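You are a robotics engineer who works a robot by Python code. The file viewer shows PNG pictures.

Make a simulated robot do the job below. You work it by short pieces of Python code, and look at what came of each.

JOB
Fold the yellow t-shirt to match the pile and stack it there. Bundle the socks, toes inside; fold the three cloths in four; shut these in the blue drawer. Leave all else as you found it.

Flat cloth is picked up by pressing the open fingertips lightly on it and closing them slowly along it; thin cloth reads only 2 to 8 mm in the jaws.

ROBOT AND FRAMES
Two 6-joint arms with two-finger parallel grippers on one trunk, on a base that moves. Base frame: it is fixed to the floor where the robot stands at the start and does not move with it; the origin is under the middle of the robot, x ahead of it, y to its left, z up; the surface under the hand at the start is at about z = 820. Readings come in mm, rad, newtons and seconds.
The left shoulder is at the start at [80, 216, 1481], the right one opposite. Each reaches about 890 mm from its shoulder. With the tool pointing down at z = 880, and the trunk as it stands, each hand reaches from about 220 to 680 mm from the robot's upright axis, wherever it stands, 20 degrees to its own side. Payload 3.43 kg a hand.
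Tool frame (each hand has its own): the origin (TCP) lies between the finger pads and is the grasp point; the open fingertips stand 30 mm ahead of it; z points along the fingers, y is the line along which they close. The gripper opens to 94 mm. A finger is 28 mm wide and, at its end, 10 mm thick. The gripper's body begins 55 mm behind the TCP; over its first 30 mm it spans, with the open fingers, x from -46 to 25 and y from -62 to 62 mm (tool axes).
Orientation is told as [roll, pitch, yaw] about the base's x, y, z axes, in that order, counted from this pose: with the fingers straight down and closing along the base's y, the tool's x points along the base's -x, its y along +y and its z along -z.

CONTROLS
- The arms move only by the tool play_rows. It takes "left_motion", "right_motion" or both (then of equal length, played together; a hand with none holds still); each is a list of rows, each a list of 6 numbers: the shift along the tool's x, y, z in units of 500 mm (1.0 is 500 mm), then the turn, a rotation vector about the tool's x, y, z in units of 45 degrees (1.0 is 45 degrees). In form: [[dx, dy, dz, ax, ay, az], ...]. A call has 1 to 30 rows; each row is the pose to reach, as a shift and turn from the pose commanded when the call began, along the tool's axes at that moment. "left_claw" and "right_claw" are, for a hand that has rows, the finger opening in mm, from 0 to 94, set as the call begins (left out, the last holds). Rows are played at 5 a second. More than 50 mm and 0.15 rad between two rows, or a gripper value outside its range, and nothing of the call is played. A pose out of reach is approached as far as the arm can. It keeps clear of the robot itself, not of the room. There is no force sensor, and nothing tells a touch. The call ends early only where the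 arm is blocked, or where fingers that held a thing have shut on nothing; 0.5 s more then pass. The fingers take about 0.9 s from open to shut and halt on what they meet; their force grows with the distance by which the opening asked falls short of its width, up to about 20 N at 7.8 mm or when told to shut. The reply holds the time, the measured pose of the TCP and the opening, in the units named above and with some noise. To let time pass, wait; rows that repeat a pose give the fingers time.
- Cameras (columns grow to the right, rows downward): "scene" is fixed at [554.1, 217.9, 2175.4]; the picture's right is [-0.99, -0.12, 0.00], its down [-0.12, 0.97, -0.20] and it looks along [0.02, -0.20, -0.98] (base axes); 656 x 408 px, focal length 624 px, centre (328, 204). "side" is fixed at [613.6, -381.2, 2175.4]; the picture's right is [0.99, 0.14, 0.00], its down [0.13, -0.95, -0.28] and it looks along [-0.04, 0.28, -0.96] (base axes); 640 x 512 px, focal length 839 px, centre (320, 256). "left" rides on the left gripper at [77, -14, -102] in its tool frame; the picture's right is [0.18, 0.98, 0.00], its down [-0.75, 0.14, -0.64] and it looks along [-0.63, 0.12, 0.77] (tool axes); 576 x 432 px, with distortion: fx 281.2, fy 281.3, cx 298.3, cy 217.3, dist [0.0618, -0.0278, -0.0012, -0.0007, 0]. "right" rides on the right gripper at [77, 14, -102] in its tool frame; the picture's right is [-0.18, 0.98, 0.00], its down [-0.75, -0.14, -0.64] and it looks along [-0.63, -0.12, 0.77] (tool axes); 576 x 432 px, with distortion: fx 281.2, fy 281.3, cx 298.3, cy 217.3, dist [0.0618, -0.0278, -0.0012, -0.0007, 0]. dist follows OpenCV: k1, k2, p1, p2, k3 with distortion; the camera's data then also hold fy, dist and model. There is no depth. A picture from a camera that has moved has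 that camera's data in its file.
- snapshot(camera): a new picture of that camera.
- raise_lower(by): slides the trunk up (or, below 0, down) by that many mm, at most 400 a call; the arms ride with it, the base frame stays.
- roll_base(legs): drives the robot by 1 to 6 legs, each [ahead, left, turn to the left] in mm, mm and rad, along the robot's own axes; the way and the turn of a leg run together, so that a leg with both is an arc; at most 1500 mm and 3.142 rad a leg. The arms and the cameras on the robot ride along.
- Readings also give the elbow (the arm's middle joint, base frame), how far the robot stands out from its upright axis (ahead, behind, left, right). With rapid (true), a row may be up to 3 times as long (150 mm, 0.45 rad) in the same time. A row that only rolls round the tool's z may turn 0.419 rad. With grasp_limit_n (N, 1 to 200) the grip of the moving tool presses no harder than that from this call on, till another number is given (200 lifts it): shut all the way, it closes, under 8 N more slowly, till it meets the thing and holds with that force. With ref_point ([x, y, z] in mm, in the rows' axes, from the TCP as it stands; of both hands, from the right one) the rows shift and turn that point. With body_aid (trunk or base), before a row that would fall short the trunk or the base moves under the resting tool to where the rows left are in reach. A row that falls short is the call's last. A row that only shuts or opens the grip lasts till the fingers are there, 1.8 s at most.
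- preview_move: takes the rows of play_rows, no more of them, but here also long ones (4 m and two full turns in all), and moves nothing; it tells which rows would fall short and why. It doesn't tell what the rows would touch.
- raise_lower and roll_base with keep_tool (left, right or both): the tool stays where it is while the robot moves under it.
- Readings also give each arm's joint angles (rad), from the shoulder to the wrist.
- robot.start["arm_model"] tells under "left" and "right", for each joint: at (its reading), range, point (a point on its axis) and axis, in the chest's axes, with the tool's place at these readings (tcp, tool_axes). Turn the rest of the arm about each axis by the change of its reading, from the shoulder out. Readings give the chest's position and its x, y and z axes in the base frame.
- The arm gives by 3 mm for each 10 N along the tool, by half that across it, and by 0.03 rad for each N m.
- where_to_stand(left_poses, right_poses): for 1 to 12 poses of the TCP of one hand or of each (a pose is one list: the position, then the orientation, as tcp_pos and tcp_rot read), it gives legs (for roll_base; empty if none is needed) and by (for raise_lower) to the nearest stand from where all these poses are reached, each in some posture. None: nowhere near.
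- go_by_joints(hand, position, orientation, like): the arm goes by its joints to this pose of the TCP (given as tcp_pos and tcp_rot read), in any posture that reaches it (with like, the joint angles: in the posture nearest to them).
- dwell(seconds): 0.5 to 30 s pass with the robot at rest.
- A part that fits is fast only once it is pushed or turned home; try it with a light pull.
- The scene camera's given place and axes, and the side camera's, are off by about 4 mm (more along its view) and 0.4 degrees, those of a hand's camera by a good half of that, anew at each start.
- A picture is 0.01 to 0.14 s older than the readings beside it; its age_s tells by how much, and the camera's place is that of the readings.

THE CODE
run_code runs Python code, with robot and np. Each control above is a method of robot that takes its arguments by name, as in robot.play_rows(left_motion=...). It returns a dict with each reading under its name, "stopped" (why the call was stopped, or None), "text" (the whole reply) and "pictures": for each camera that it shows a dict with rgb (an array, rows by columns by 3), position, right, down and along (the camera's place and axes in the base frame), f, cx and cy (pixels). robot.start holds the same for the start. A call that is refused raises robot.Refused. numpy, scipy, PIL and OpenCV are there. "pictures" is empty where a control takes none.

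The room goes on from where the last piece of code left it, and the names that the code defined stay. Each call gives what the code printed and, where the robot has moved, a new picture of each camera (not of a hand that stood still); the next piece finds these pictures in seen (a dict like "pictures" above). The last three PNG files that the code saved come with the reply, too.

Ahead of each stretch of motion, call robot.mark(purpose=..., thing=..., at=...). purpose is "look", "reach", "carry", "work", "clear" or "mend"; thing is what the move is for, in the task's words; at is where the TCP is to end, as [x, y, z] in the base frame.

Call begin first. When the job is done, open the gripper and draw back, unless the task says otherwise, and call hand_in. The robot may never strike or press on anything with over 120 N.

Request:
begin()

```text
The code runs in /workdir/runs/start0.
clock: 0.0
left_tcp_pos: [562.6, 219.8, 1052.9]
left_tcp_rot: [-0.002, -0.003, 0.0]
left_grip_width: 94.0
left_joint angles: [0.009, 0.405, 0.0, 1.588, 0.002, -1.99, -0.009]
left_elbow: [257.0, 217.0, 1162.0]
right_tcp_pos: [388.3, -247.8, 954.6]
right_tcp_rot: [0.0, 0.0, 0.0]
right_grip_width: 94.0
right_joint angles: [0.105, -0.12, 0.0, 1.944, 0.0, -1.824, -0.105]
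right_elbow: [73.0, -215.0, 1116.0]
trunk travel left (down, up): [-812.0, 28.0]
robot x, y, heading: [1.0, -0.5, -0.0]
stands out: [610.0, 330.0, 300.0, 310.0]
chest position: [0.3, -0.0, 1480.4]
chest axes: [[1.0, 0.0, -0.0002], [0.0, 1.0, 0.0], [0.0002, 0.0, 1.0]]
at 0 s; pictures: scene, right, left, side
```

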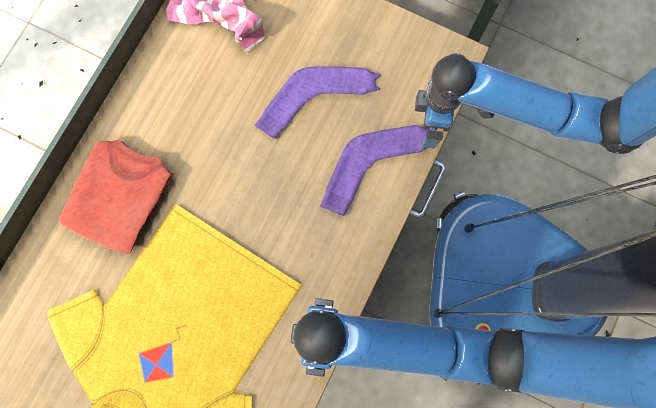

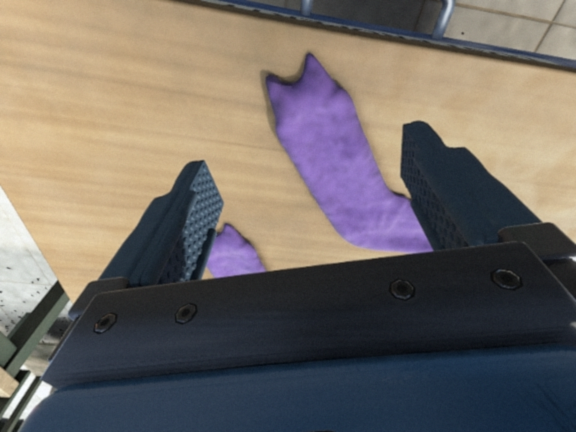

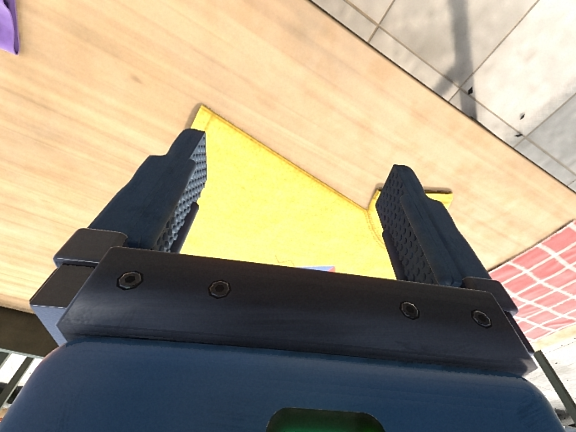

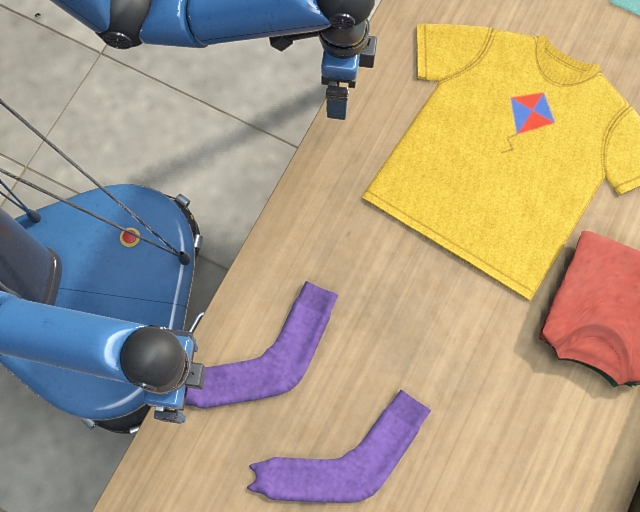

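```python
import numpy as np, cv2, json
from PIL import Image
s=robot.start
print(s.keys())
for k,v in s.items():
    if k not in ('pictures',): print(k, v)
for k,p in s['pictures'].items():
    print(k,{a:(b if a!='rgb' else b.shape) for a,b in p.items()})
for k in ('scene','side'):
    im=Image.fromarray(s['pictures'][k]['rgb']); im=im.resize((im.width*2,im.height*2),Image.LANCZOS); im.save(f'{k}_big.png')
print([m for m in dir(robot) if not m.startswith('_')])
```

```text
dict_keys(['stopped', 'text', 'clock', 'left_tcp_pos', 'left_tcp_rot', 'left_grip_width', 'left_joint angles', 'left_elbow', 'right_tcp_pos', 'right_tcp_rot', 'right_grip_width', 'right_joint angles', 'right_elbow', 'trunk travel left (down, up)', 'robot x, y, heading', 'stands out', 'chest position', 'chest axes', 'pictures', 'arm_model'])
stopped None
text clock: 0.0
left_tcp_pos: [562.6, 219.8, 1052.9]
left_tcp_rot: [-0.002, -0.003, 0.0]
left_grip_width: 94.0
left_joint angles: [0.009, 0.405, 0.0, 1.588, 0.002, -1.99, -0.009]
left_elbow: [257.0, 217.0, 1162.0]
right_tcp_pos: [388.3, -247.8, 954.6]
right_tcp_rot: [0.0, 0.0, 0.0]
right_grip_width: 94.0
right_joint angles: [0.105, -0.12, 0.0, 1.944, 0.0, -1.824, -0.105]
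right_elbow: [73.0, -215.0, 1116.0]
trunk travel left (down, up): [-812.0, 28.0]
robot x, y, heading: [1.0, -0.5, -0.0]
stands out: [610.0, 330.0, 300.0, 310.0]
chest position: [0.3, -0.0, 1480.4]
chest axes: [[1.0, 0.0, -0.0002], [0.0, 1.0, 0.0], [0.0002, 0.0, 1.0]]
clock 0.0
left_tcp_pos [562.6, 219.8, 1052.9]
left_tcp_rot [-0.002, -0.003, 0.0]
left_grip_width 94.0
left_joint angles [0.009, 0.405, 0.0, 1.588, 0.002, -1.99, -0.009]
left_elbow [257.0, 217.0, 1162.0]
right_tcp_pos [388.3, -247.8, 954.6]
right_tcp_rot [0.0, 0.0, 0.0]
right_grip_width 94.0
right_joint angles [0.105, -0.12, 0.0, 1.944, 0.0, -1.824, -0.105]
right_elbow [73.0, -215.0, 1116.0]
trunk travel left (down, up) [-812.0, 28.0]
robot x, y, heading [1.0, -0.5, -0.0]
stands out [610.0, 330.0, 300.0, 310.0]
chest position [0.3, -0.0, 1480.4]
chest axes [[1.0, 0.0, -0.0002], [0.0, 1.0, 0.0], [0.0002, 0.0, 1.0]]
arm_model {'left': {'at': [0.00908, 0.40474, 0.0, 1.58755, 0.00105, -1.98898, -0.00908], 'range': [[-1.8675, 1.8675], [-1.15192, 2.16421], [0.0, 0.0], [0.03491, 2.56563], [-2.86234, 2.86234], [-2.00713, 2.00713], [-3.00197, 3.00197]], 'point': [[79.7, 215.6, 102.1], [79.7, 215.6, 0.2], [122.5, 216.0, -99.7], [256.5, 217.2, -318.3], [364.4, 218.2, -310.5], [561.4, 220.0, -222.1], [561.6, 219.9, -292.1]], 'axis': [[-0.0002, 0.0, 1.0], [0.0091, -1.0, 0.0], [0.0, 0.0, 0.0], [0.0091, -1.0, 0.0], [-0.9123, -0.0083, -0.4094], [0.0086, -1.0, 0.0009], [-0.0037, 0.0009, 1.0]], 'slides': [False, False, False, False, False, False, False], 'tcp': [562.1, 219.8, -427.1], 'tool_axes': [[-1.0, 0.0004, -0.0037], [0.0004, 1.0, -0.0009], [0.0037, -0.0009, -1.0]]}, 'right': {'at': [0.1042, -0.12113, 0.0, 1.9443, 0.00017, -1.823, -0.10437], 'range': [[-1.8675, 1.8675], [-1.15192, 2.16421], [0.0, 0.0], [0.03491, 2.56563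], [-2.86234, 2.86234], [-2.00713, 2.00713], [-3.00197, 3.00197]], 'point': [[79.7, -215.6, 102.1], [79.7, -215.6, 0.2], [66.7, -214.3, -107.7], [72.8, -214.9, -364.0], [179.8, -226.1, -374.5], [387.8, -247.8, -320.5], [387.8, -247.8, -390.5]], 'axis': [[0.0002, 0.0, -1.0], [-0.104, -0.9946, 0.0], [0.0, 0.0, 0.0], [-0.104, -0.9946, 0.0], [0.963, -0.1007, 0.25], [-0.104, -0.9946, -0.0001], [0.0005, 0.0001, -1.0]], 'slides': [False, False, False, False, False, False, False], 'tcp': [387.9, -247.8, -525.5], 'tool_axes': [[-1.0, -0.0003, -0.0005], [-0.0003, 1.0, 0.0001], [0.0005, 0.0001, -1.0]]}}
scene {'position': array([ 554.1,  217.9, 2175.4]), 'right': array([-0.9923, -0.1237,  0.    ]), 'down': array([-0.1212,  0.9721, -0.2007]), 'along': array([ 0.0248, -0.1991, -0.9797]), 'f': 623.7, 'cx': 328.0, 'cy': 204.0, 'age_s': 0.048, 'rgb': (408, 656, 3)}
right {'position': array([ 311.7, -232. , 1056.2]), 'right': array([0.1833, 0.9831, 0.0013]), 'down': array([ 0.7534, -0.1412,  0.6422]), 'along': array([ 0.6316, -0.1167, -0.7665]), 'f': 281.2, 'cx': 298.3, 'cy': 217.3, 'fy': 281.3, 'dist': array([ 0.0618, -0.0278, -0.0012, -0.0007,  0.    ]), 'model': 'radial', 'age_s': 0.046, 'rgb': (432, 576, 3)}
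left {'position': array([ 484.7,  204.5, 1155.1]), 'right': array([-1.842e-01,  9.829e-01, -4.000e-04]), 'down': array([0.7512, 0.141 , 0.6448]), 'along': array([ 0.6339,  0.1184, -0.7643]), 'f': 281.2, 'cx': 298.3, 'cy': 217.3, 'fy': 281.3, 'dist': array([ 0.0618, -0.0278, -0.0012, -0.0007,  0.    ]), 'model': 'radial', 'age_s': 0.048, 'rgb': (432, 576, 3)}
side {'position': array([ 613.6, -381.2, 2175.4]), 'right': array([0.9907, 0.1363, 0.    ]), 'down': array([ 0.1309, -0.9514, -0.2787]), 'along': array([-0.038 ,  0.2761, -0.9604]), 'f': 838.6, 'cx': 320.0, 'cy': 256.0, 'age_s': 0.048, 'rgb': (512, 640, 3)}
['Refused', 'start']
at 0 s; pictures: scene_big.png, side_big.png
```

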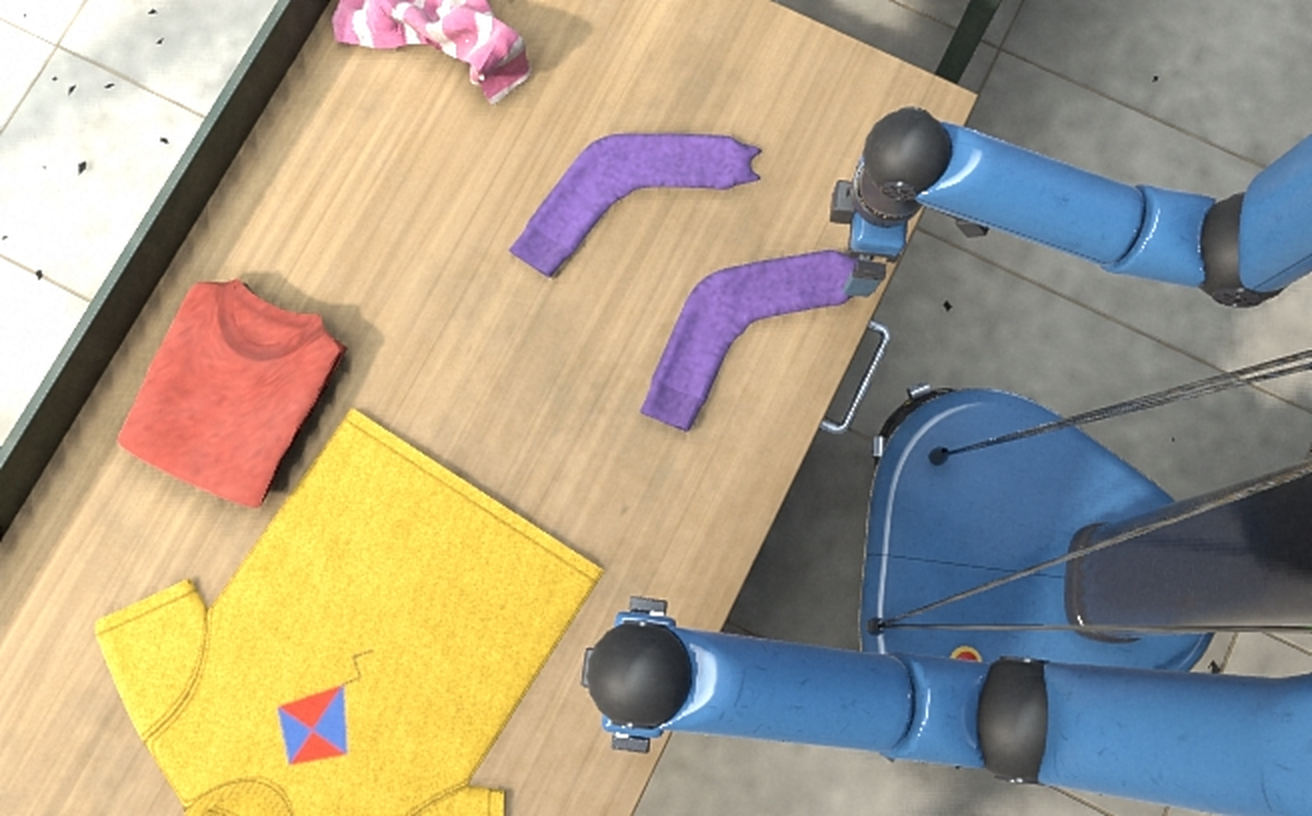

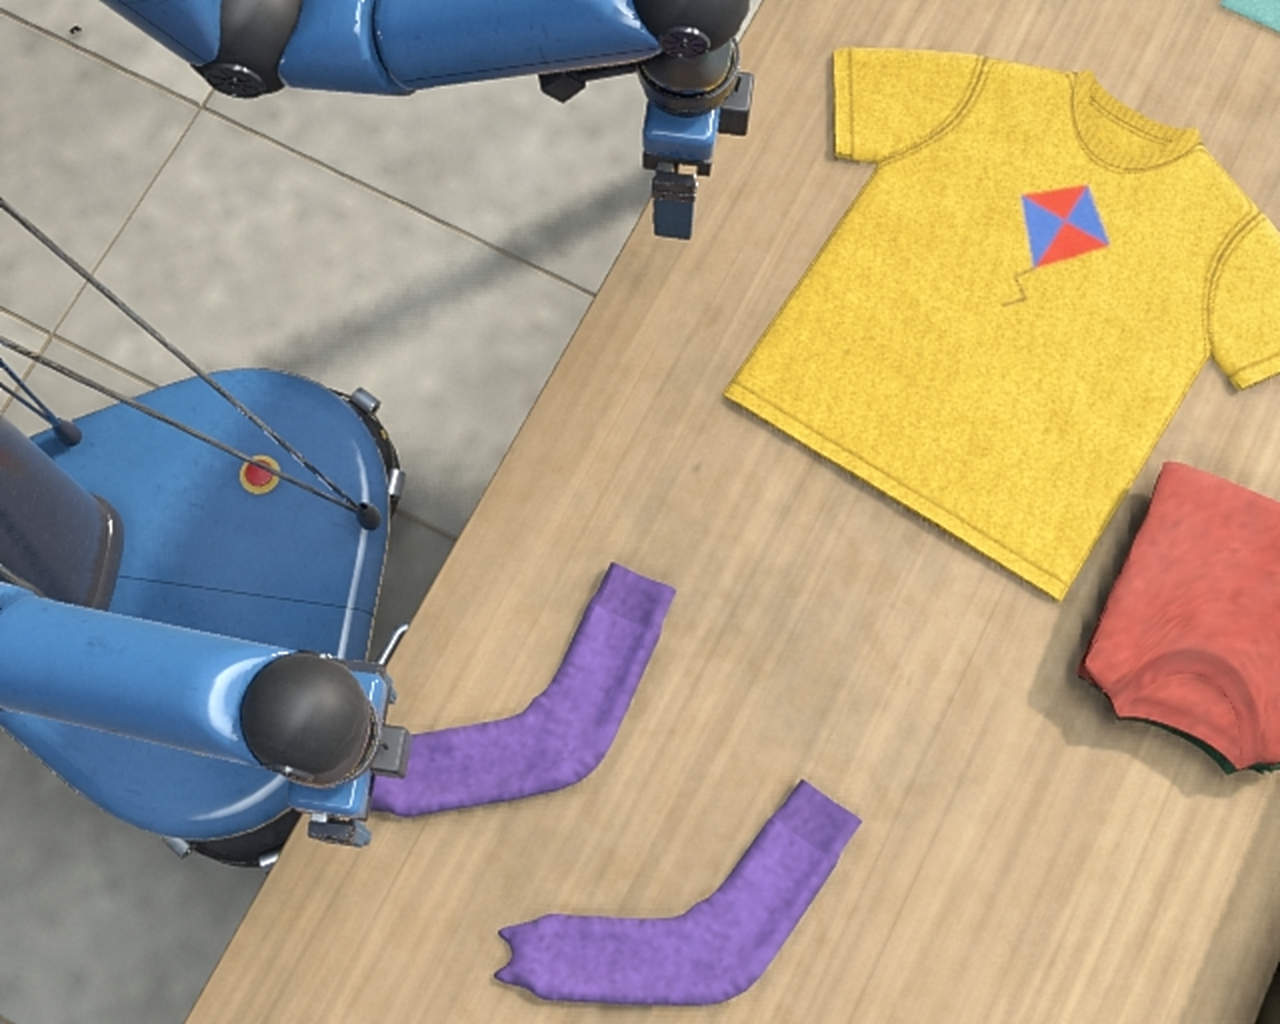

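```python
from scipy.spatial.transform import Rotation as Rot
def ray(p,u,v):
    if 'dist' in p:
        K=np.array([[p['f'],0,p['cx']],[0,p.get('fy',p['f']),p['cy']],[0,0,1]])
        x,y=cv2.undistortPoints(np.array([[[u,v]]],float),K,np.array(p['dist'],float))[0,0]
    else:
        x=(u-p['cx'])/p['f']; y=(v-p['cy'])/p['f']
    d=np.array(p['along'])+x*np.array(p['right'])+y*np.array(p['down'])
    return np.array(p['position'],float),d/np.linalg.norm(d)
def hit(p,u,v,z=820):
    o,d=ray(p,u,v); return o+d*(z-o[2])/d[2]
def proj(p,P):
    P=np.asarray(P,float); q=P-np.array(p['position'])
    z=q@np.array(p['along']); x=q@np.array(p['right'])/z; y=q@np.array(p['down'])/z
    if 'dist' in p:
        k1,k2,p1,p2,k3=p['dist']; r2=x*x+y*y
        r2c=np.minimum(r2,2.6)
        f=1+k1*r2c+k2*r2c**2
        x,y=x*f+2*p1*x*y+p2*(r2+2*x*x), y*f+p1*(r2+2*y*y)+2*p2*x*y
    u=x*p['f']+p['cx']; v=y*p.get('fy',p['f'])+p['cy']
    u=np.where(z>1,u,-1e4)
    return np.stack([u,v],-1)
def tri(obs):
    A=np.zeros((3,3));b=np.zeros(3)
    for p,u,v in obs:
        o,d=ray(p,u,v); M=np.eye(3)-np.outer(d,d); A+=M;b+=M@o
    X=np.linalg.solve(A,b)
    res=[np.linalg.norm(np.cross(X-ray(p,u,v)[0],ray(p,u,v)[1])) for p,u,v in obs]
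    return X,res
P0=s['pictures']; sc=P0['scene']; sd=P0['side']
np.set_printoptions(precision=1,suppress=True)
for name,a,b in [('hem near',(602,571),(725,395)),('hem far',(352,408),(1059,601)),('cuff1a',(640,411),(676,590)),('cuff1b',(688,430),(613,563)),('cuff2a',(510,250),(861,821)),('cuff2b',(553,277),(804,780)),('kite bottom',(343,686),(1034,267)),('kite top',(290,765),(1087,185)),('sleeve near',(504,790),(835,158)),('sleeve far',(190,579),(1237,390)),('pile corner',(260,506),(1166,462)),('pile c2',(345,347),(1080,672))]:
    print(name,*tri([(sc,a[0]/2-.25,a[1]/2-.25),(sd,b[0]/2-.25,b[1]/2-.25)]))
e=[hit(sc,976/2,96/2),hit(sc,634/2,815/2),hit(sd,186/2,1023/2),hit(sd,765/2,0)]
print(e, np.degrees(np.arctan2(*(e[1]-e[0])[[1,0]])),np.degrees(np.arctan2(*(e[3]-e[2])[[1,0]])))
```

```text
hem near [621.4 126.5 810.5] [np.float64(3.81389500854072), np.float64(3.813895008540583)]
hem far [920.1 -17.6 814.5] [np.float64(4.841960456565935), np.float64(4.84196045656587)]
cuff1a [602.3 -53.2 818.8] [np.float64(4.007204892217443), np.float64(4.00720489221746)]
cuff1b [547.1 -38.  821.2] [np.float64(3.8140653819267314), np.float64(3.814065381926717)]
cuff2a [ 773.5 -220.9  817.1] [np.float64(3.7067317740881207), np.float64(3.7067317740880577)]
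cuff2b [ 722.5 -195.   817.2] [np.float64(1.5055547434142365), np.float64(1.5055547434143144)]
kite bottom [877.5 281.4 815.5] [np.float64(4.681406449694557), np.float64(4.681406449694243)]
kite top [919.  368.2 814.6] [np.float64(4.630769919566647), np.float64(4.6307699195671175)]
sleeve near [692.6 365.9 810.7] [np.float64(4.482229515697549), np.float64(4.482229515697708)]
sleeve far [1060.4  190.4  815.4] [np.float64(5.6016354403601465), np.float64(5.601635440360099)]
pile corner [992.8 105.5 843.9] [np.float64(3.576313203395709), np.float64(3.57631320339522)]
pile c2 [934.7 -80.5 837.3] [np.float64(3.6566570666482336), np.float64(3.656657066648164)]
[array([ 263.3, -473.3,  820. ]), array([557.7, 373.9, 820. ]), array([ 268.3, -446.9,  820. ]), array([607.2, 511.8, 820. ])] 70.83552942765884 70.53121357375181
at 0 s; pictures: none, as the robot has not moved
```

```python
TH=np.radians(-19.3)
RT=Rot.from_euler('z',TH).as_matrix()
def T2B(p): return RT@np.array(p,float)
def B2T(p): return RT.T@np.array(p,float)
def ortho(p,xr=(250,1200),yr=(-700,1200),z=820,sc=0.8,grid=100,lab=True):
    # picture: up = +X', left = +Y'
    xs=np.arange(xr[1],xr[0],-1/sc); ys=np.arange(yr[1],yr[0],-1/sc)
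    Y,X=np.meshgrid(ys,xs); P=np.stack([X,Y,np.full_like(X,z)],-1)@RT.T
    uv=proj(p,P).astype(np.float32)
    im=cv2.remap(p['rgb'],uv[...,0],uv[...,1],cv2.INTER_CUBIC)
    if grid:
        ov=im.copy()
        for x in range(int(np.ceil(xr[0]/grid)*grid),int(xr[1]),grid):
            r=int(round((xr[1]-x)*sc)); cv2.line(ov,(0,r),(im.shape[1],r),(0,255,255),1)
        for y in range(int(np.ceil(yr[0]/grid)*grid),int(yr[1]),grid):
            c=int(round((yr[1]-y)*sc)); cv2.line(ov,(c,0),(c,im.shape[0]),(0,255,255),1)
        im=cv2.addWeighted(im,0.72,ov,0.28,0)
        for x in range(int(np.ceil(xr[0]/grid)*grid),int(xr[1]),grid):
            r=int(round((xr[1]-x)*sc)); cv2.putText(im,str(x),(2,r-2),0,0.4,(255,255,255),2);cv2.putText(im,str(x),(2,r-2),0,0.4,(0,0,0),1)
        for y in range(int(np.ceil(yr[0]/grid)*grid),int(yr[1]),grid):
            c=int(round((yr[1]-y)*sc)); cv2.putText(im,str(y),(c+2,12),0,0.4,(255,255,255),2);cv2.putText(im,str(y),(c+2,12),0,0.4,(0,0,0),1)
    return im
def save(im,n): Image.fromarray(im).save(n+'.png')
save(ortho(sc,yr=(-600,1000),sc=0.9),'o_scene'); save(ortho(sd,yr=(-600,1000),sc=0.9),'o_side'); save(ortho(P0['left'],yr=(-200,1400),sc=0.9),'o_left')
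```

```text
at 0 s; pictures: o_scene.png, o_side.png, o_left.png
```

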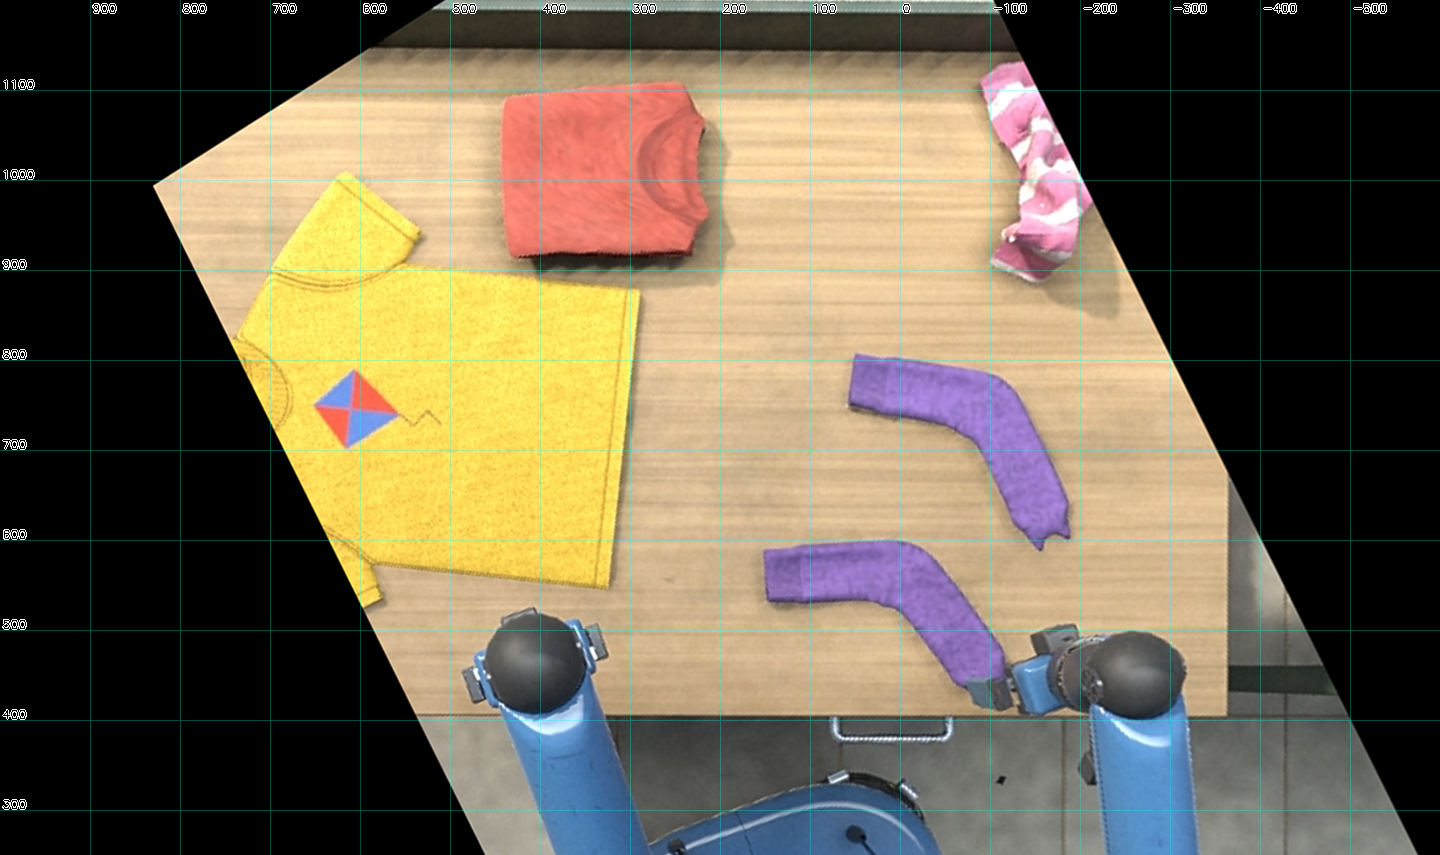

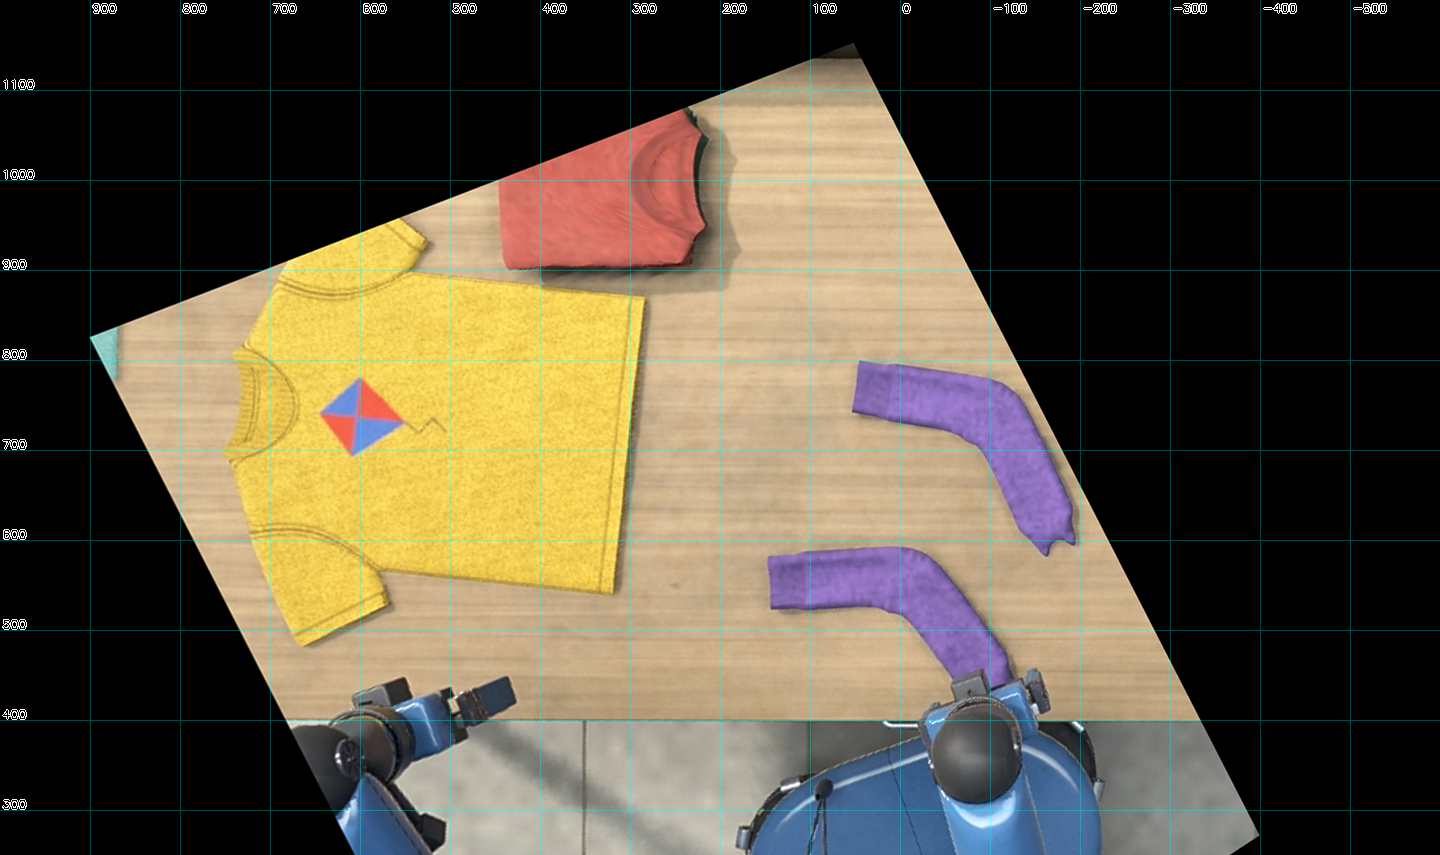

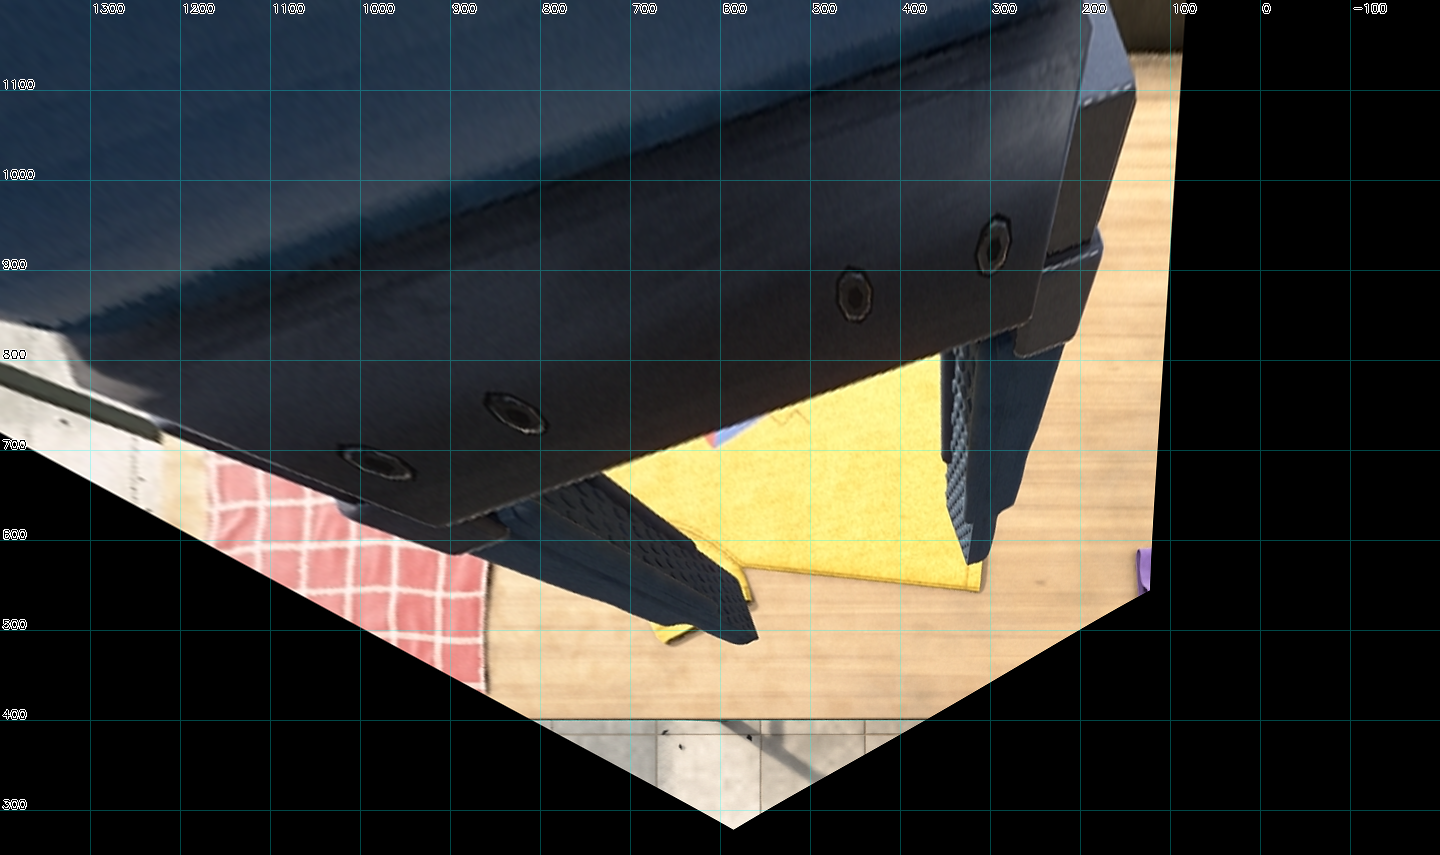

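```python
def crop(p,box,k=4,n='c'):
    im=Image.fromarray(p['rgb']).crop(box); im=im.resize((im.width*k,im.height*k),Image.LANCZOS); im.save(n+'.png')
for name,a,b in [('strut anchor',(878,626),(370,517)),('estop',(966,660),(259,474))]:
    print(name,*tri([(sc,a[0]/2-.25,a[1]/2-.25),(sd,b[0]/2-.25,b[1]/2-.25)]))
crop(P0['right'],(0,0,576,432),2,'c1'); crop(P0['left'],(0,0,576,432),2,'c2'); crop(sc,(40,120,200,270),6,'c3')
```

```text
strut anchor [224.5 120.1 261. ] [np.float64(4.064357504126868), np.float64(4.064357504126751)]
estop [ 86.9 153.8 264.7] [np.float64(6.584773254389706), np.float64(6.584773254389787)]
at 0 s; pictures: c1.png, c2.png, c3.png
```

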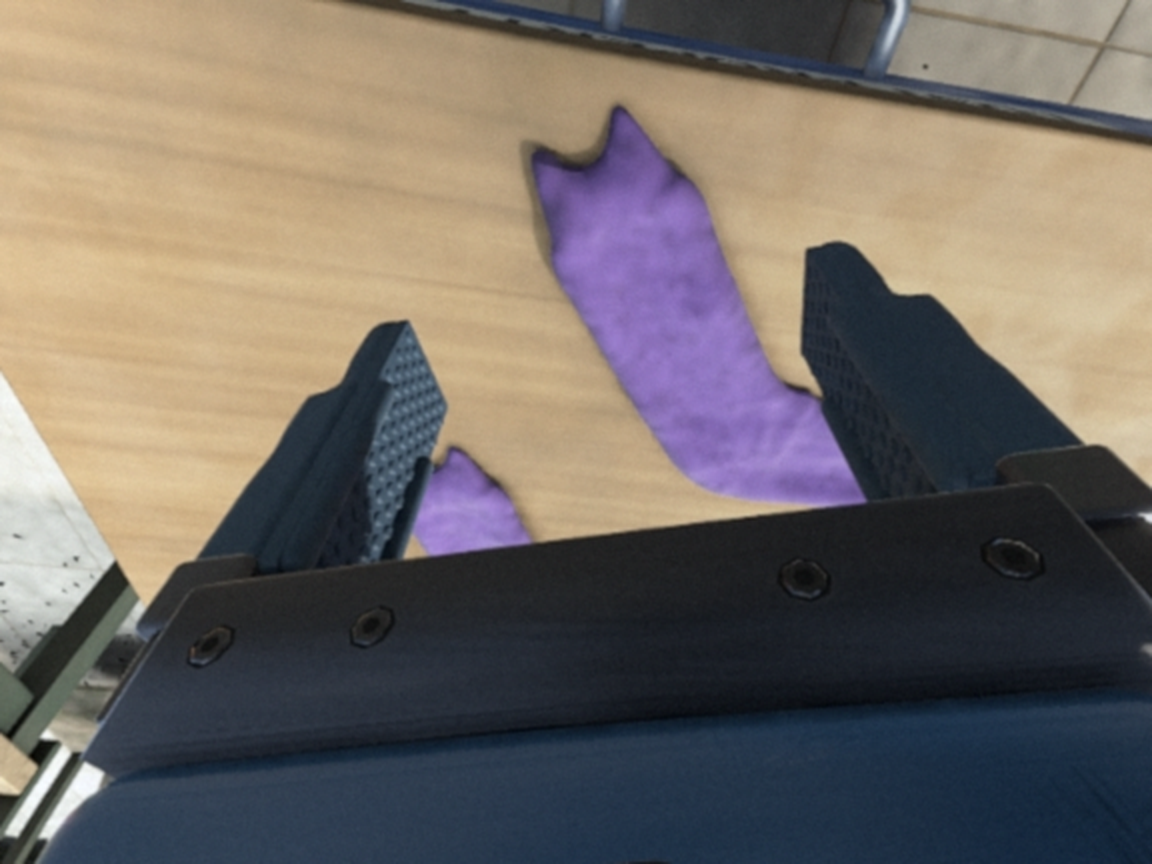

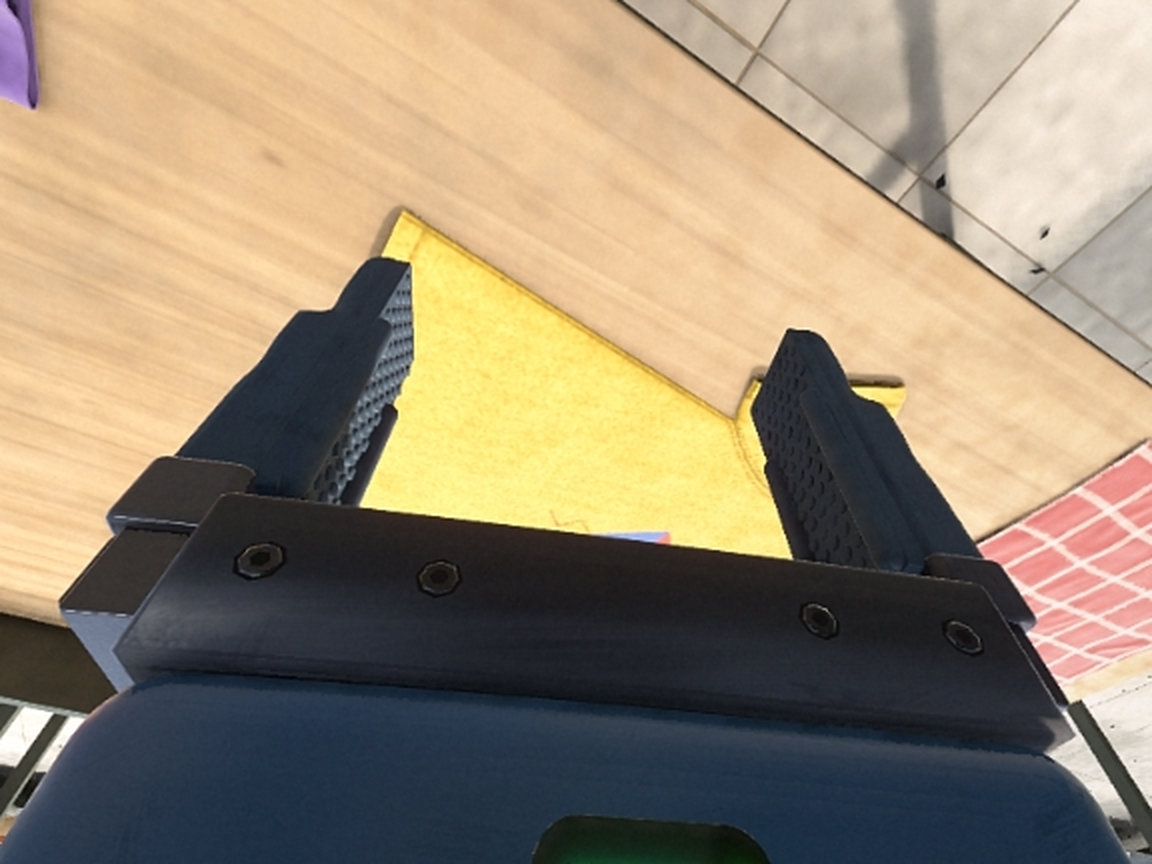

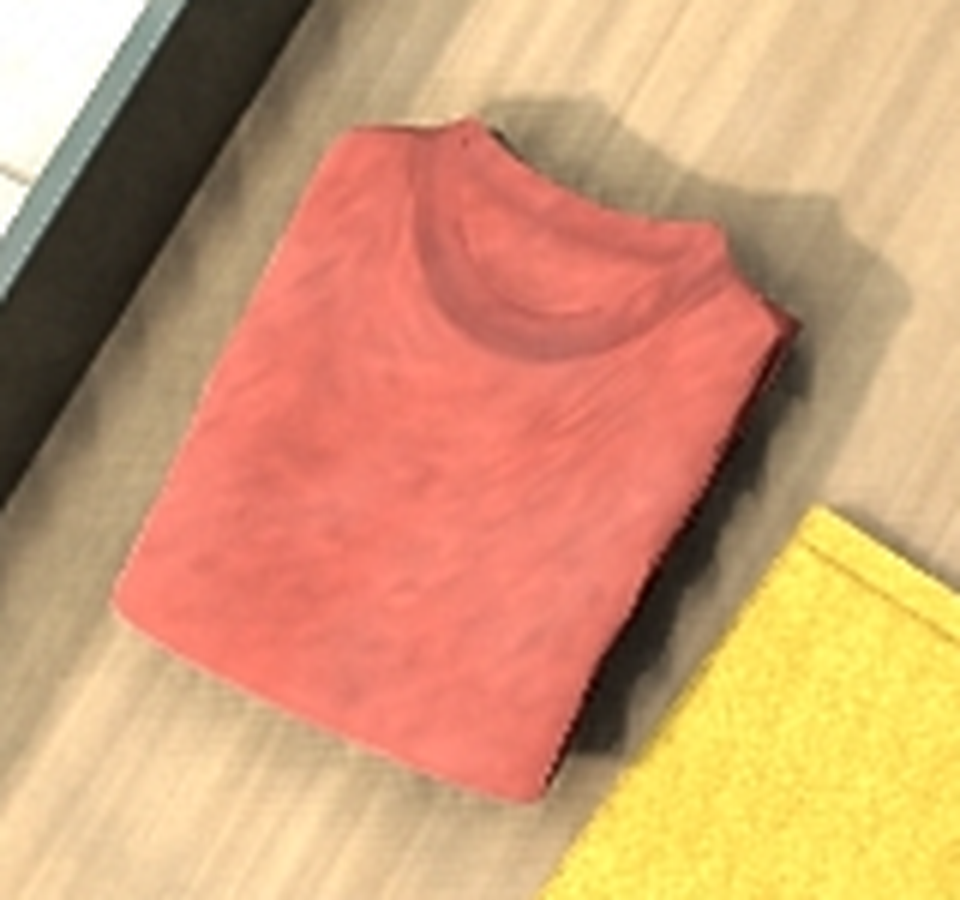

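```python
from scipy.optimize import least_squares
from scipy.spatial.transform import Slerp
from scipy.interpolate import PchipInterpolator, CubicSpline
AM=s['arm_model']
R0=np.diag([-1.,1,-1])
def rpy2R(r): return Rot.from_euler('xyz',r).as_matrix()@R0
def R2rpy(R): return Rot.from_matrix(R@R0.T).as_euler('xyz')
def rod(a,t):
    K=np.array([[0,-a[2],a[1]],[a[2],0,-a[0]],[-a[1],a[0],0]]); return np.eye(3)+np.sin(t)*K+(1-np.cos(t))*K@K
def fk(h,q,pts=False):
    m=AM[h]; R=np.eye(3); t=np.zeros(3); out=[]
    for i in range(7):
        a=np.array(m['axis'][i]); c=np.array(m['point'][i]); out.append(R@c+t)
        if i==2: continue
        a=a/np.linalg.norm(a); Ri=rod(a,q[i]-m['at'][i]); t=R@(c-Ri@c)+t; R=R@Ri
    p=R@np.array(m['tcp'])+t; Rt=R@np.array(m['tool_axes']).T
    return (p,Rt,out) if pts else (p,Rt)
IDX=[0,1,3,4,5,6]
def ik(h,p,R,q0):
    rg=np.array(AM[h]['range'])[IDX]
    def f(x):
        q=np.zeros(7);q[IDX]=x; pp,RR=fk(h,q)
        return np.r_[pp-p,200*Rot.from_matrix(RR@R.T).as_rotvec()]
    x0=np.clip(np.array(q0)[IDX],rg[:,0]+1e-3,rg[:,1]-1e-3)
    r=least_squares(f,x0,bounds=(rg[:,0],rg[:,1]),max_nfev=60)
    q=np.zeros(7);q[IDX]=r.x
    return q,np.linalg.norm(r.fun)
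def ori(yaw=0,fwd=0,side=0,spin=0):
    # table axes, degrees: tool down, spun about its own axis, then tilted (fwd: fingers toward +X', side: fingers toward +Y'), then yawed
    return Rot.from_euler('z',yaw,degrees=True).as_matrix()@Rot.from_euler('x',side,degrees=True).as_matrix()@Rot.from_euler('y',-fwd,degrees=True).as_matrix()@Rot.from_euler('z',spin,degrees=True).as_matrix()@R0
np.set_printoptions(precision=2,suppress=True,linewidth=170)
for cz in (1508,1480,1400,1300,1200):
  for fw in (0,30,45,60,90):
    row=[]
    for z in (820,900,1000,1100,1250,1350):
        ok=[]
        q=np.array(AM['left']['at'])
        for x in range(150,1000,25):
            R=ori(fwd=fw); p=np.array([x,200,z-cz])-30*R[:,2]
            w=p-205*R[:,2]-np.array([79.7,215.6,0]); d=np.linalg.norm(w); r=np.hypot(w[0],w[1])*np.sign(w[0])
            if d>682: continue
            c=(d*d-364**2-319.7**2)/(2*364*319.7); e=np.arccos(np.clip(c,-1,1))
            a=np.arctan2(r,-w[2])-np.arctan2(319.7*np.sin(e),364+319.7*np.cos(e))
            j5=a+e-np.radians(fw)
            if abs(j5)<2.0 and e<2.6 and a>-1.2: ok.append(x)
        row.append(f'{z}:{min(ok)}-{max(ok)}' if ok else f'{z}:none')
    print(cz,fw,row)
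```

```text
1508 0 ['820:150-575', '900:150-650', '1000:150-700', '1100:575-725', '1250:700-750', '1350:750-750']
1508 30 ['820:150-675', '900:150-725', '1000:150-800', '1100:175-825', '1250:575-875', '1350:700-875']
1508 45 ['820:150-675', '900:150-750', '1000:150-825', '1100:225-875', '1250:425-900', '1350:600-925']
1508 60 ['820:150-650', '900:150-750', '1000:150-825', '1100:225-900', '1250:425-950', '1350:475-950']
1508 90 ['820:none', '900:150-600', '1000:150-750', '1100:150-850', '1250:275-925', '1350:425-975']
1480 0 ['820:150-600', '900:150-650', '1000:150-700', '1100:625-725', '1250:725-750', '1350:750-750']
1480 30 ['820:150-700', '900:150-750', '1000:150-800', '1100:275-850', '1250:625-875', '1350:700-875']
1480 45 ['820:150-700', '900:150-775', '1000:175-850', '1100:225-875', '1250:425-900', '1350:625-925']
1480 60 ['820:150-675', '900:150-775', '1000:175-850', '1100:250-900', '1250:450-950', '1350:475-950']
1480 90 ['820:150-475', '900:150-650', '1000:150-775', '1100:200-875', '1250:300-950', '1350:450-975']
1400 0 ['820:150-650', '900:150-700', '1000:600-725', '1100:700-750', '1250:750-750', '1350:none']
1400 30 ['820:150-750', '900:150-800', '1000:200-850', '1100:475-850', '1250:700-875', '1350:750-850']
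1400 45 ['820:150-775', '900:175-825', '1000:225-875', '1100:400-900', '1250:600-925', '1350:675-900']
1400 60 ['820:150-775', '900:150-825', '1000:250-900', '1100:325-925', '1250:475-950', '1350:600-950']
1400 90 ['820:150-650', '900:150-775', '1000:175-850', '1100:250-925', '1250:450-975', '1350:500-975']
1300 0 ['820:150-700', '900:600-725', '1000:700-750', '1100:725-750', '1250:none', '1350:none']
1300 30 ['820:150-800', '900:200-850', '1000:475-850', '1100:650-875', '1250:750-850', '1350:750-825']
1300 45 ['820:175-850', '900:225-875', '1000:400-900', '1100:525-925', '1250:675-900', '1350:725-875']
1300 60 ['820:175-850', '900:250-900', '1000:325-925', '1100:475-950', '1250:600-950', '1350:650-925']
1300 90 ['820:150-775', '900:175-850', '1000:250-925', '1100:300-950', '1250:500-975', '1350:500-975']
1200 0 ['820:625-725', '900:700-750', '1000:725-750', '1100:none', '1250:none', '1350:none']
1200 30 ['820:275-850', '900:475-850', '1000:650-875', '1100:725-850', '1250:750-825', '1350:750-775']
1200 45 ['820:225-875', '900:400-900', '1000:525-925', '1100:650-900', '1250:725-875', '1350:725-825']
1200 60 ['820:250-900', '900:325-925', '1000:475-950', '1100:525-950', '1250:650-925', '1350:675-900']
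1200 90 ['820:200-875', '900:250-925', '1000:300-950', '1100:475-975', '1250:500-975', '1350:525-975']
at 0 s; pictures: none, as the robot has not moved
```

```python
def line3(a1,a2,b1,b2):
    o,d1=ray(sc,*a1);_,d2=ray(sc,*a2); n1=np.cross(d1,d2)
    o2,e1=ray(sd,*b1);_,e2=ray(sd,*b2); n2=np.cross(e1,e2)
    for z in (260,600,780,820,1200,1500):
        print(z,np.linalg.solve(np.array([n1,n2,[0,0,1]]),[n1@o,n2@o2,z]))
line3((439,313),(656,314),(184,258),(0,100)); line3((439,313),(656,228),(184,258),(0,170))
# base outline
for uv in [(431,300),(436,225),(458,194),(520,207),(600,265),(608,315)]:
    print(hit(sc,*uv,z=250))
for uv in [(200,235),(190,330),(165,195),(130,185),(130,430),(90,422)]:
    print('side',hit(sd,*uv,z=200))
# handle
print([ (z,B2T(hit(sc,442,163,z)),B2T(hit(sc,420,215,z))) for z in (780,740,700)])
print(tri([(sc,442,164),(P0['right'],449,2)]), tri([(sc,442,164),(P0['right'],308,-10)]))
print(tri([(sc,420,215),(sd,203,314)]),tri([(sc,420,215),(P0['right'],449,2)]))
```

```text
260 [218.8  120.15 260.  ]
600 [148.22 121.88 600.  ]
780 [110.85 122.8  780.  ]
820 [102.55 123.01 820.  ]
1200 [  23.66  124.94 1200.  ]
1500 [ -38.62  126.47 1500.  ]
260 [223.21 118.88 260.  ]
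600 [162.    72.81 600.  ]
780 [129.59  48.42 780.  ]
820 [122.39  43.   820.  ]
1200 [  53.98   -8.48 1200.  ]
1500 [  -0.03  -49.13 1500.  ]
[253.6   84.72 250.  ]
[ 259.16 -148.63  250.  ]
[ 199.01 -256.25  250.  ]
[   1.9  -238.59  250.  ]
[-254.73  -86.46  250.  ]
[-284.47   63.12  250.  ]
side [234.35 199.81 200.  ]
side [252.56 -38.23 200.  ]
side [128.99 291.42 200.  ]
side [ 36.79 305.74 200.  ]
side [ 157.11 -288.44  200.  ]
side [  61.57 -283.19  200.  ]
[(780, array([384.74, -71.3 , 780.  ]), array([379.15,  62.61, 780.  ])), (740, array([382.84, -84.49, 740.  ]), array([377.09,  53.26, 740.  ])), (700, array([380.94, -97.68, 700.  ]), array([375.03,  43.91, 700.  ]))]
(array([ 345.13, -161.63,  872.03]), [np.float64(9.039064955035569), np.float64(9.03906495503556)]) (array([ 324.58, -223.12,  676.69]), [np.float64(1.3393664694373297), np.float64(1.3393664694373093)])
(array([361.54, -88.03, 675.53]), [np.float64(3.842440071336631), np.float64(3.842440071336499)]) (array([364.44, -84.38, 686.08]), [np.float64(2.4690293030709447), np.float64(2.4690293030708985)])
at 0 s; pictures: none, as the robot has not moved
```

```python
class St: pass
S=St(); S.r=s; S.cmd={}; S.log=[]
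def meas(h,r=None):
    r=r or S.r
    return B2T(r[h+'_tcp_pos']), RT.T@rpy2R(r[h+'_tcp_rot'])
def sync(hs=('left','right')):
    for h in hs: S.cmd[h]=meas(h)
sync()
def basepose(r=None):
    r=r or S.r; x,y,a=r['robot x, y, heading']; p=B2T([x,y,0]); 
    ax=np.array(r['chest axes'])[0]
    return p[0],p[1],np.degrees(np.arctan2(ax[1],ax[0])-TH)
def status():
    r=S.r
    print('t',r['clock'],'stopped',r['stopped'],'base',np.round(basepose(),1),'chest z',r['chest position'][2])
    for h in ('left','right'):
        p,R=meas(h); c,Rc=S.cmd[h]
        print(' ',h,'tip',p+30*R[:,2],'err',p-c,'roterr',np.degrees(Rot.from_matrix(R@Rc.T).as_rotvec()),'w',r[h+'_grip_width'],'q',np.array(r[h+'_joint angles']))
def mark(purpose,thing,at): robot.mark(purpose=purpose,thing=thing,at=[float(v) for v in T2B(at)])
def leg(frm,to):
    a0=np.radians(frm[2]); th=np.radians(to[2]-frm[2]); d=np.array([to[0]-frm[0],to[1]-frm[1]])
    a=-(a0+th/2); d=np.array([[np.cos(a),-np.sin(a)],[np.sin(a),np.cos(a)]])@d/np.sinc(th/2/np.pi)
    return [float(d[0]),float(d[1]),float(th)]
def drive(*tos,keep=None):
    f=basepose(); legs=[]
    for t in tos: legs.append(leg(f,t)); f=t
    kw={'keep_tool':keep} if keep else {}
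    S.r=robot.roll_base(legs=legs,**kw); sync(); status(); return S.r
def trunk(z,keep=None):
    kw={'keep_tool':keep} if keep else {}
    S.r=robot.raise_lower(by=float(z-S.r['chest position'][2]),**kw); sync(); status(); return S.r
mark('reach','yellow t-shirt',[562,710,1053])
r=drive((0,490,0)); print(r['text'])
```

```text
t 2.8 stopped None base [ -1.3 489.8   0.4] chest z 1480.4
  left tip [ 559.27  712.58 1022.2 ] err [0. 0. 0.] roterr [0. 0. 0.] w 94.0 q [ 0.01  0.41  0.    1.59  0.   -1.99 -0.01]
  right tip [387.79 243.47 925.2 ] err [0. 0. 0.] roterr [0. 0. 0.] w 94.0 q [ 0.1  -0.12  0.    1.94  0.   -1.82 -0.1 ]
clock: 2.8
left_tcp_pos: [763.3, 487.8, 1052.2]
left_tcp_rot: [-0.003, -0.003, -0.332]
left_grip_width: 94.0
left_joint angles: [0.009, 0.405, 0.0, 1.587, 0.002, -1.99, -0.009]
left_elbow: [472.0, 582.0, 1162.0]
right_tcp_pos: [446.5, 101.7, 955.2]
right_tcp_rot: [-0.003, 0.0, -0.33]
right_grip_width: 94.0
right_joint angles: [0.103, -0.12, 0.0, 1.944, 0.0, -1.822, -0.105]
right_elbow: [158.0, 233.0, 1116.0]
trunk travel left (down, up): [-812.0, 28.0]
robot x, y, heading: [160.7, 462.7, -0.33]
stands out: [610.0, 350.0, 370.0, 360.0]
chest position: [160.5, 463.4, 1480.4]
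chest axes: [[0.9459, -0.3246, -0.0004], [0.3246, 0.9459, -0.0028], [0.0013, 0.0025, 1.0]]
at 3 s; pictures: scene, right, left, side
```

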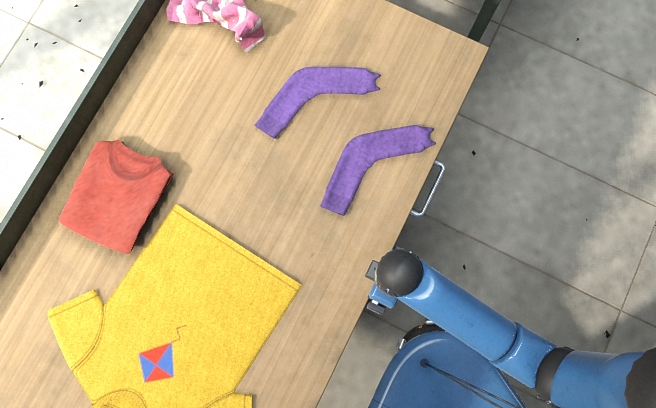

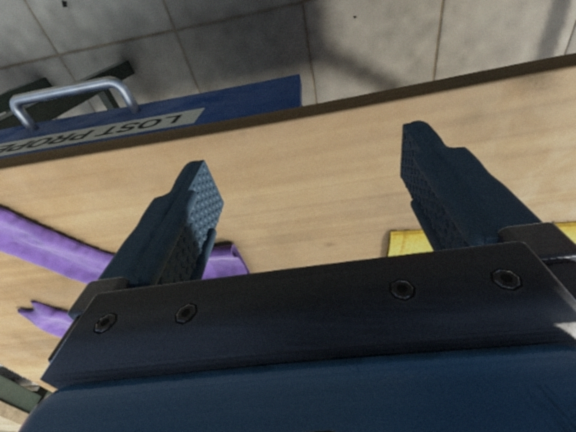

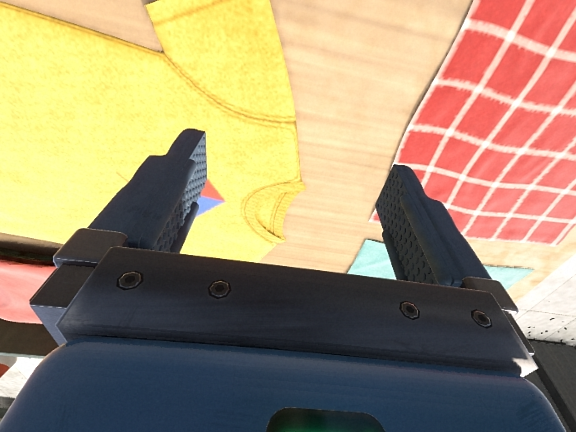

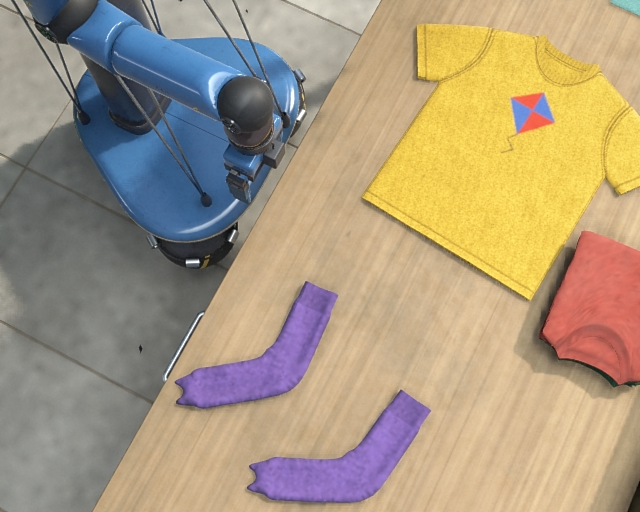

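```python
P1=seen
def front(p,X=405,yr=(-450,450),zr=(450,850),sc=1.5):
    zs=np.arange(zr[1],zr[0],-1/sc); ys=np.arange(yr[1],yr[0],-1/sc)
    Y,Z=np.meshgrid(ys,zs); P=np.stack([np.full_like(Y,X),Y,Z],-1)@RT.T
    uv=proj(p,P).astype(np.float32); im=cv2.remap(p['rgb'],uv[...,0],uv[...,1],cv2.INTER_CUBIC)
    for z in range(zr[0],zr[1],50):
        r=int((zr[1]-z)*sc); cv2.line(im,(0,r),(im.shape[1],r),(0,160,160),1); cv2.putText(im,str(z),(2,r-2),0,0.4,(255,255,0),1)
    for y in range(yr[0],yr[1],50):
        c=int((yr[1]-y)*sc); cv2.line(im,(c,0),(c,im.shape[0]),(0,160,160),1); cv2.putText(im,str(y),(c+2,12),0,0.4,(255,255,0),1)
    return im
save(front(P1['right']),'f_right'); save(ortho(P1['left'],xr=(380,1000),yr=(250,1300),sc=1.3),'o_left'); save(ortho(P1['side'],xr=(400,950),yr=(250,800),sc=2,grid=50),'o_side')
print(B2T(tri([(P1['right'],390,230),(P0['left'],201,104)])[0]),tri([(P1['right'],390,230),(P0['left'],201,104)])[1])
for a,b in [((163,52),(367,209)),((146,5),(377,190))]:
    X,res=tri([(P1['left'],*a),(P0['left'],*b)]); print(B2T(X),res)
```

```text
[535.04 316.84 831.44] [np.float64(4.074935942115925), np.float64(4.074935942116033)]
[566.94 573.27 824.33] [np.float64(0.41955015393290457), np.float64(0.41955015393288725)]
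[531.6  562.9  825.56] [np.float64(0.31119472057504566), np.float64(0.3111947205750508)]
at 3 s; pictures: f_right.png, o_left.png, o_side.png
```

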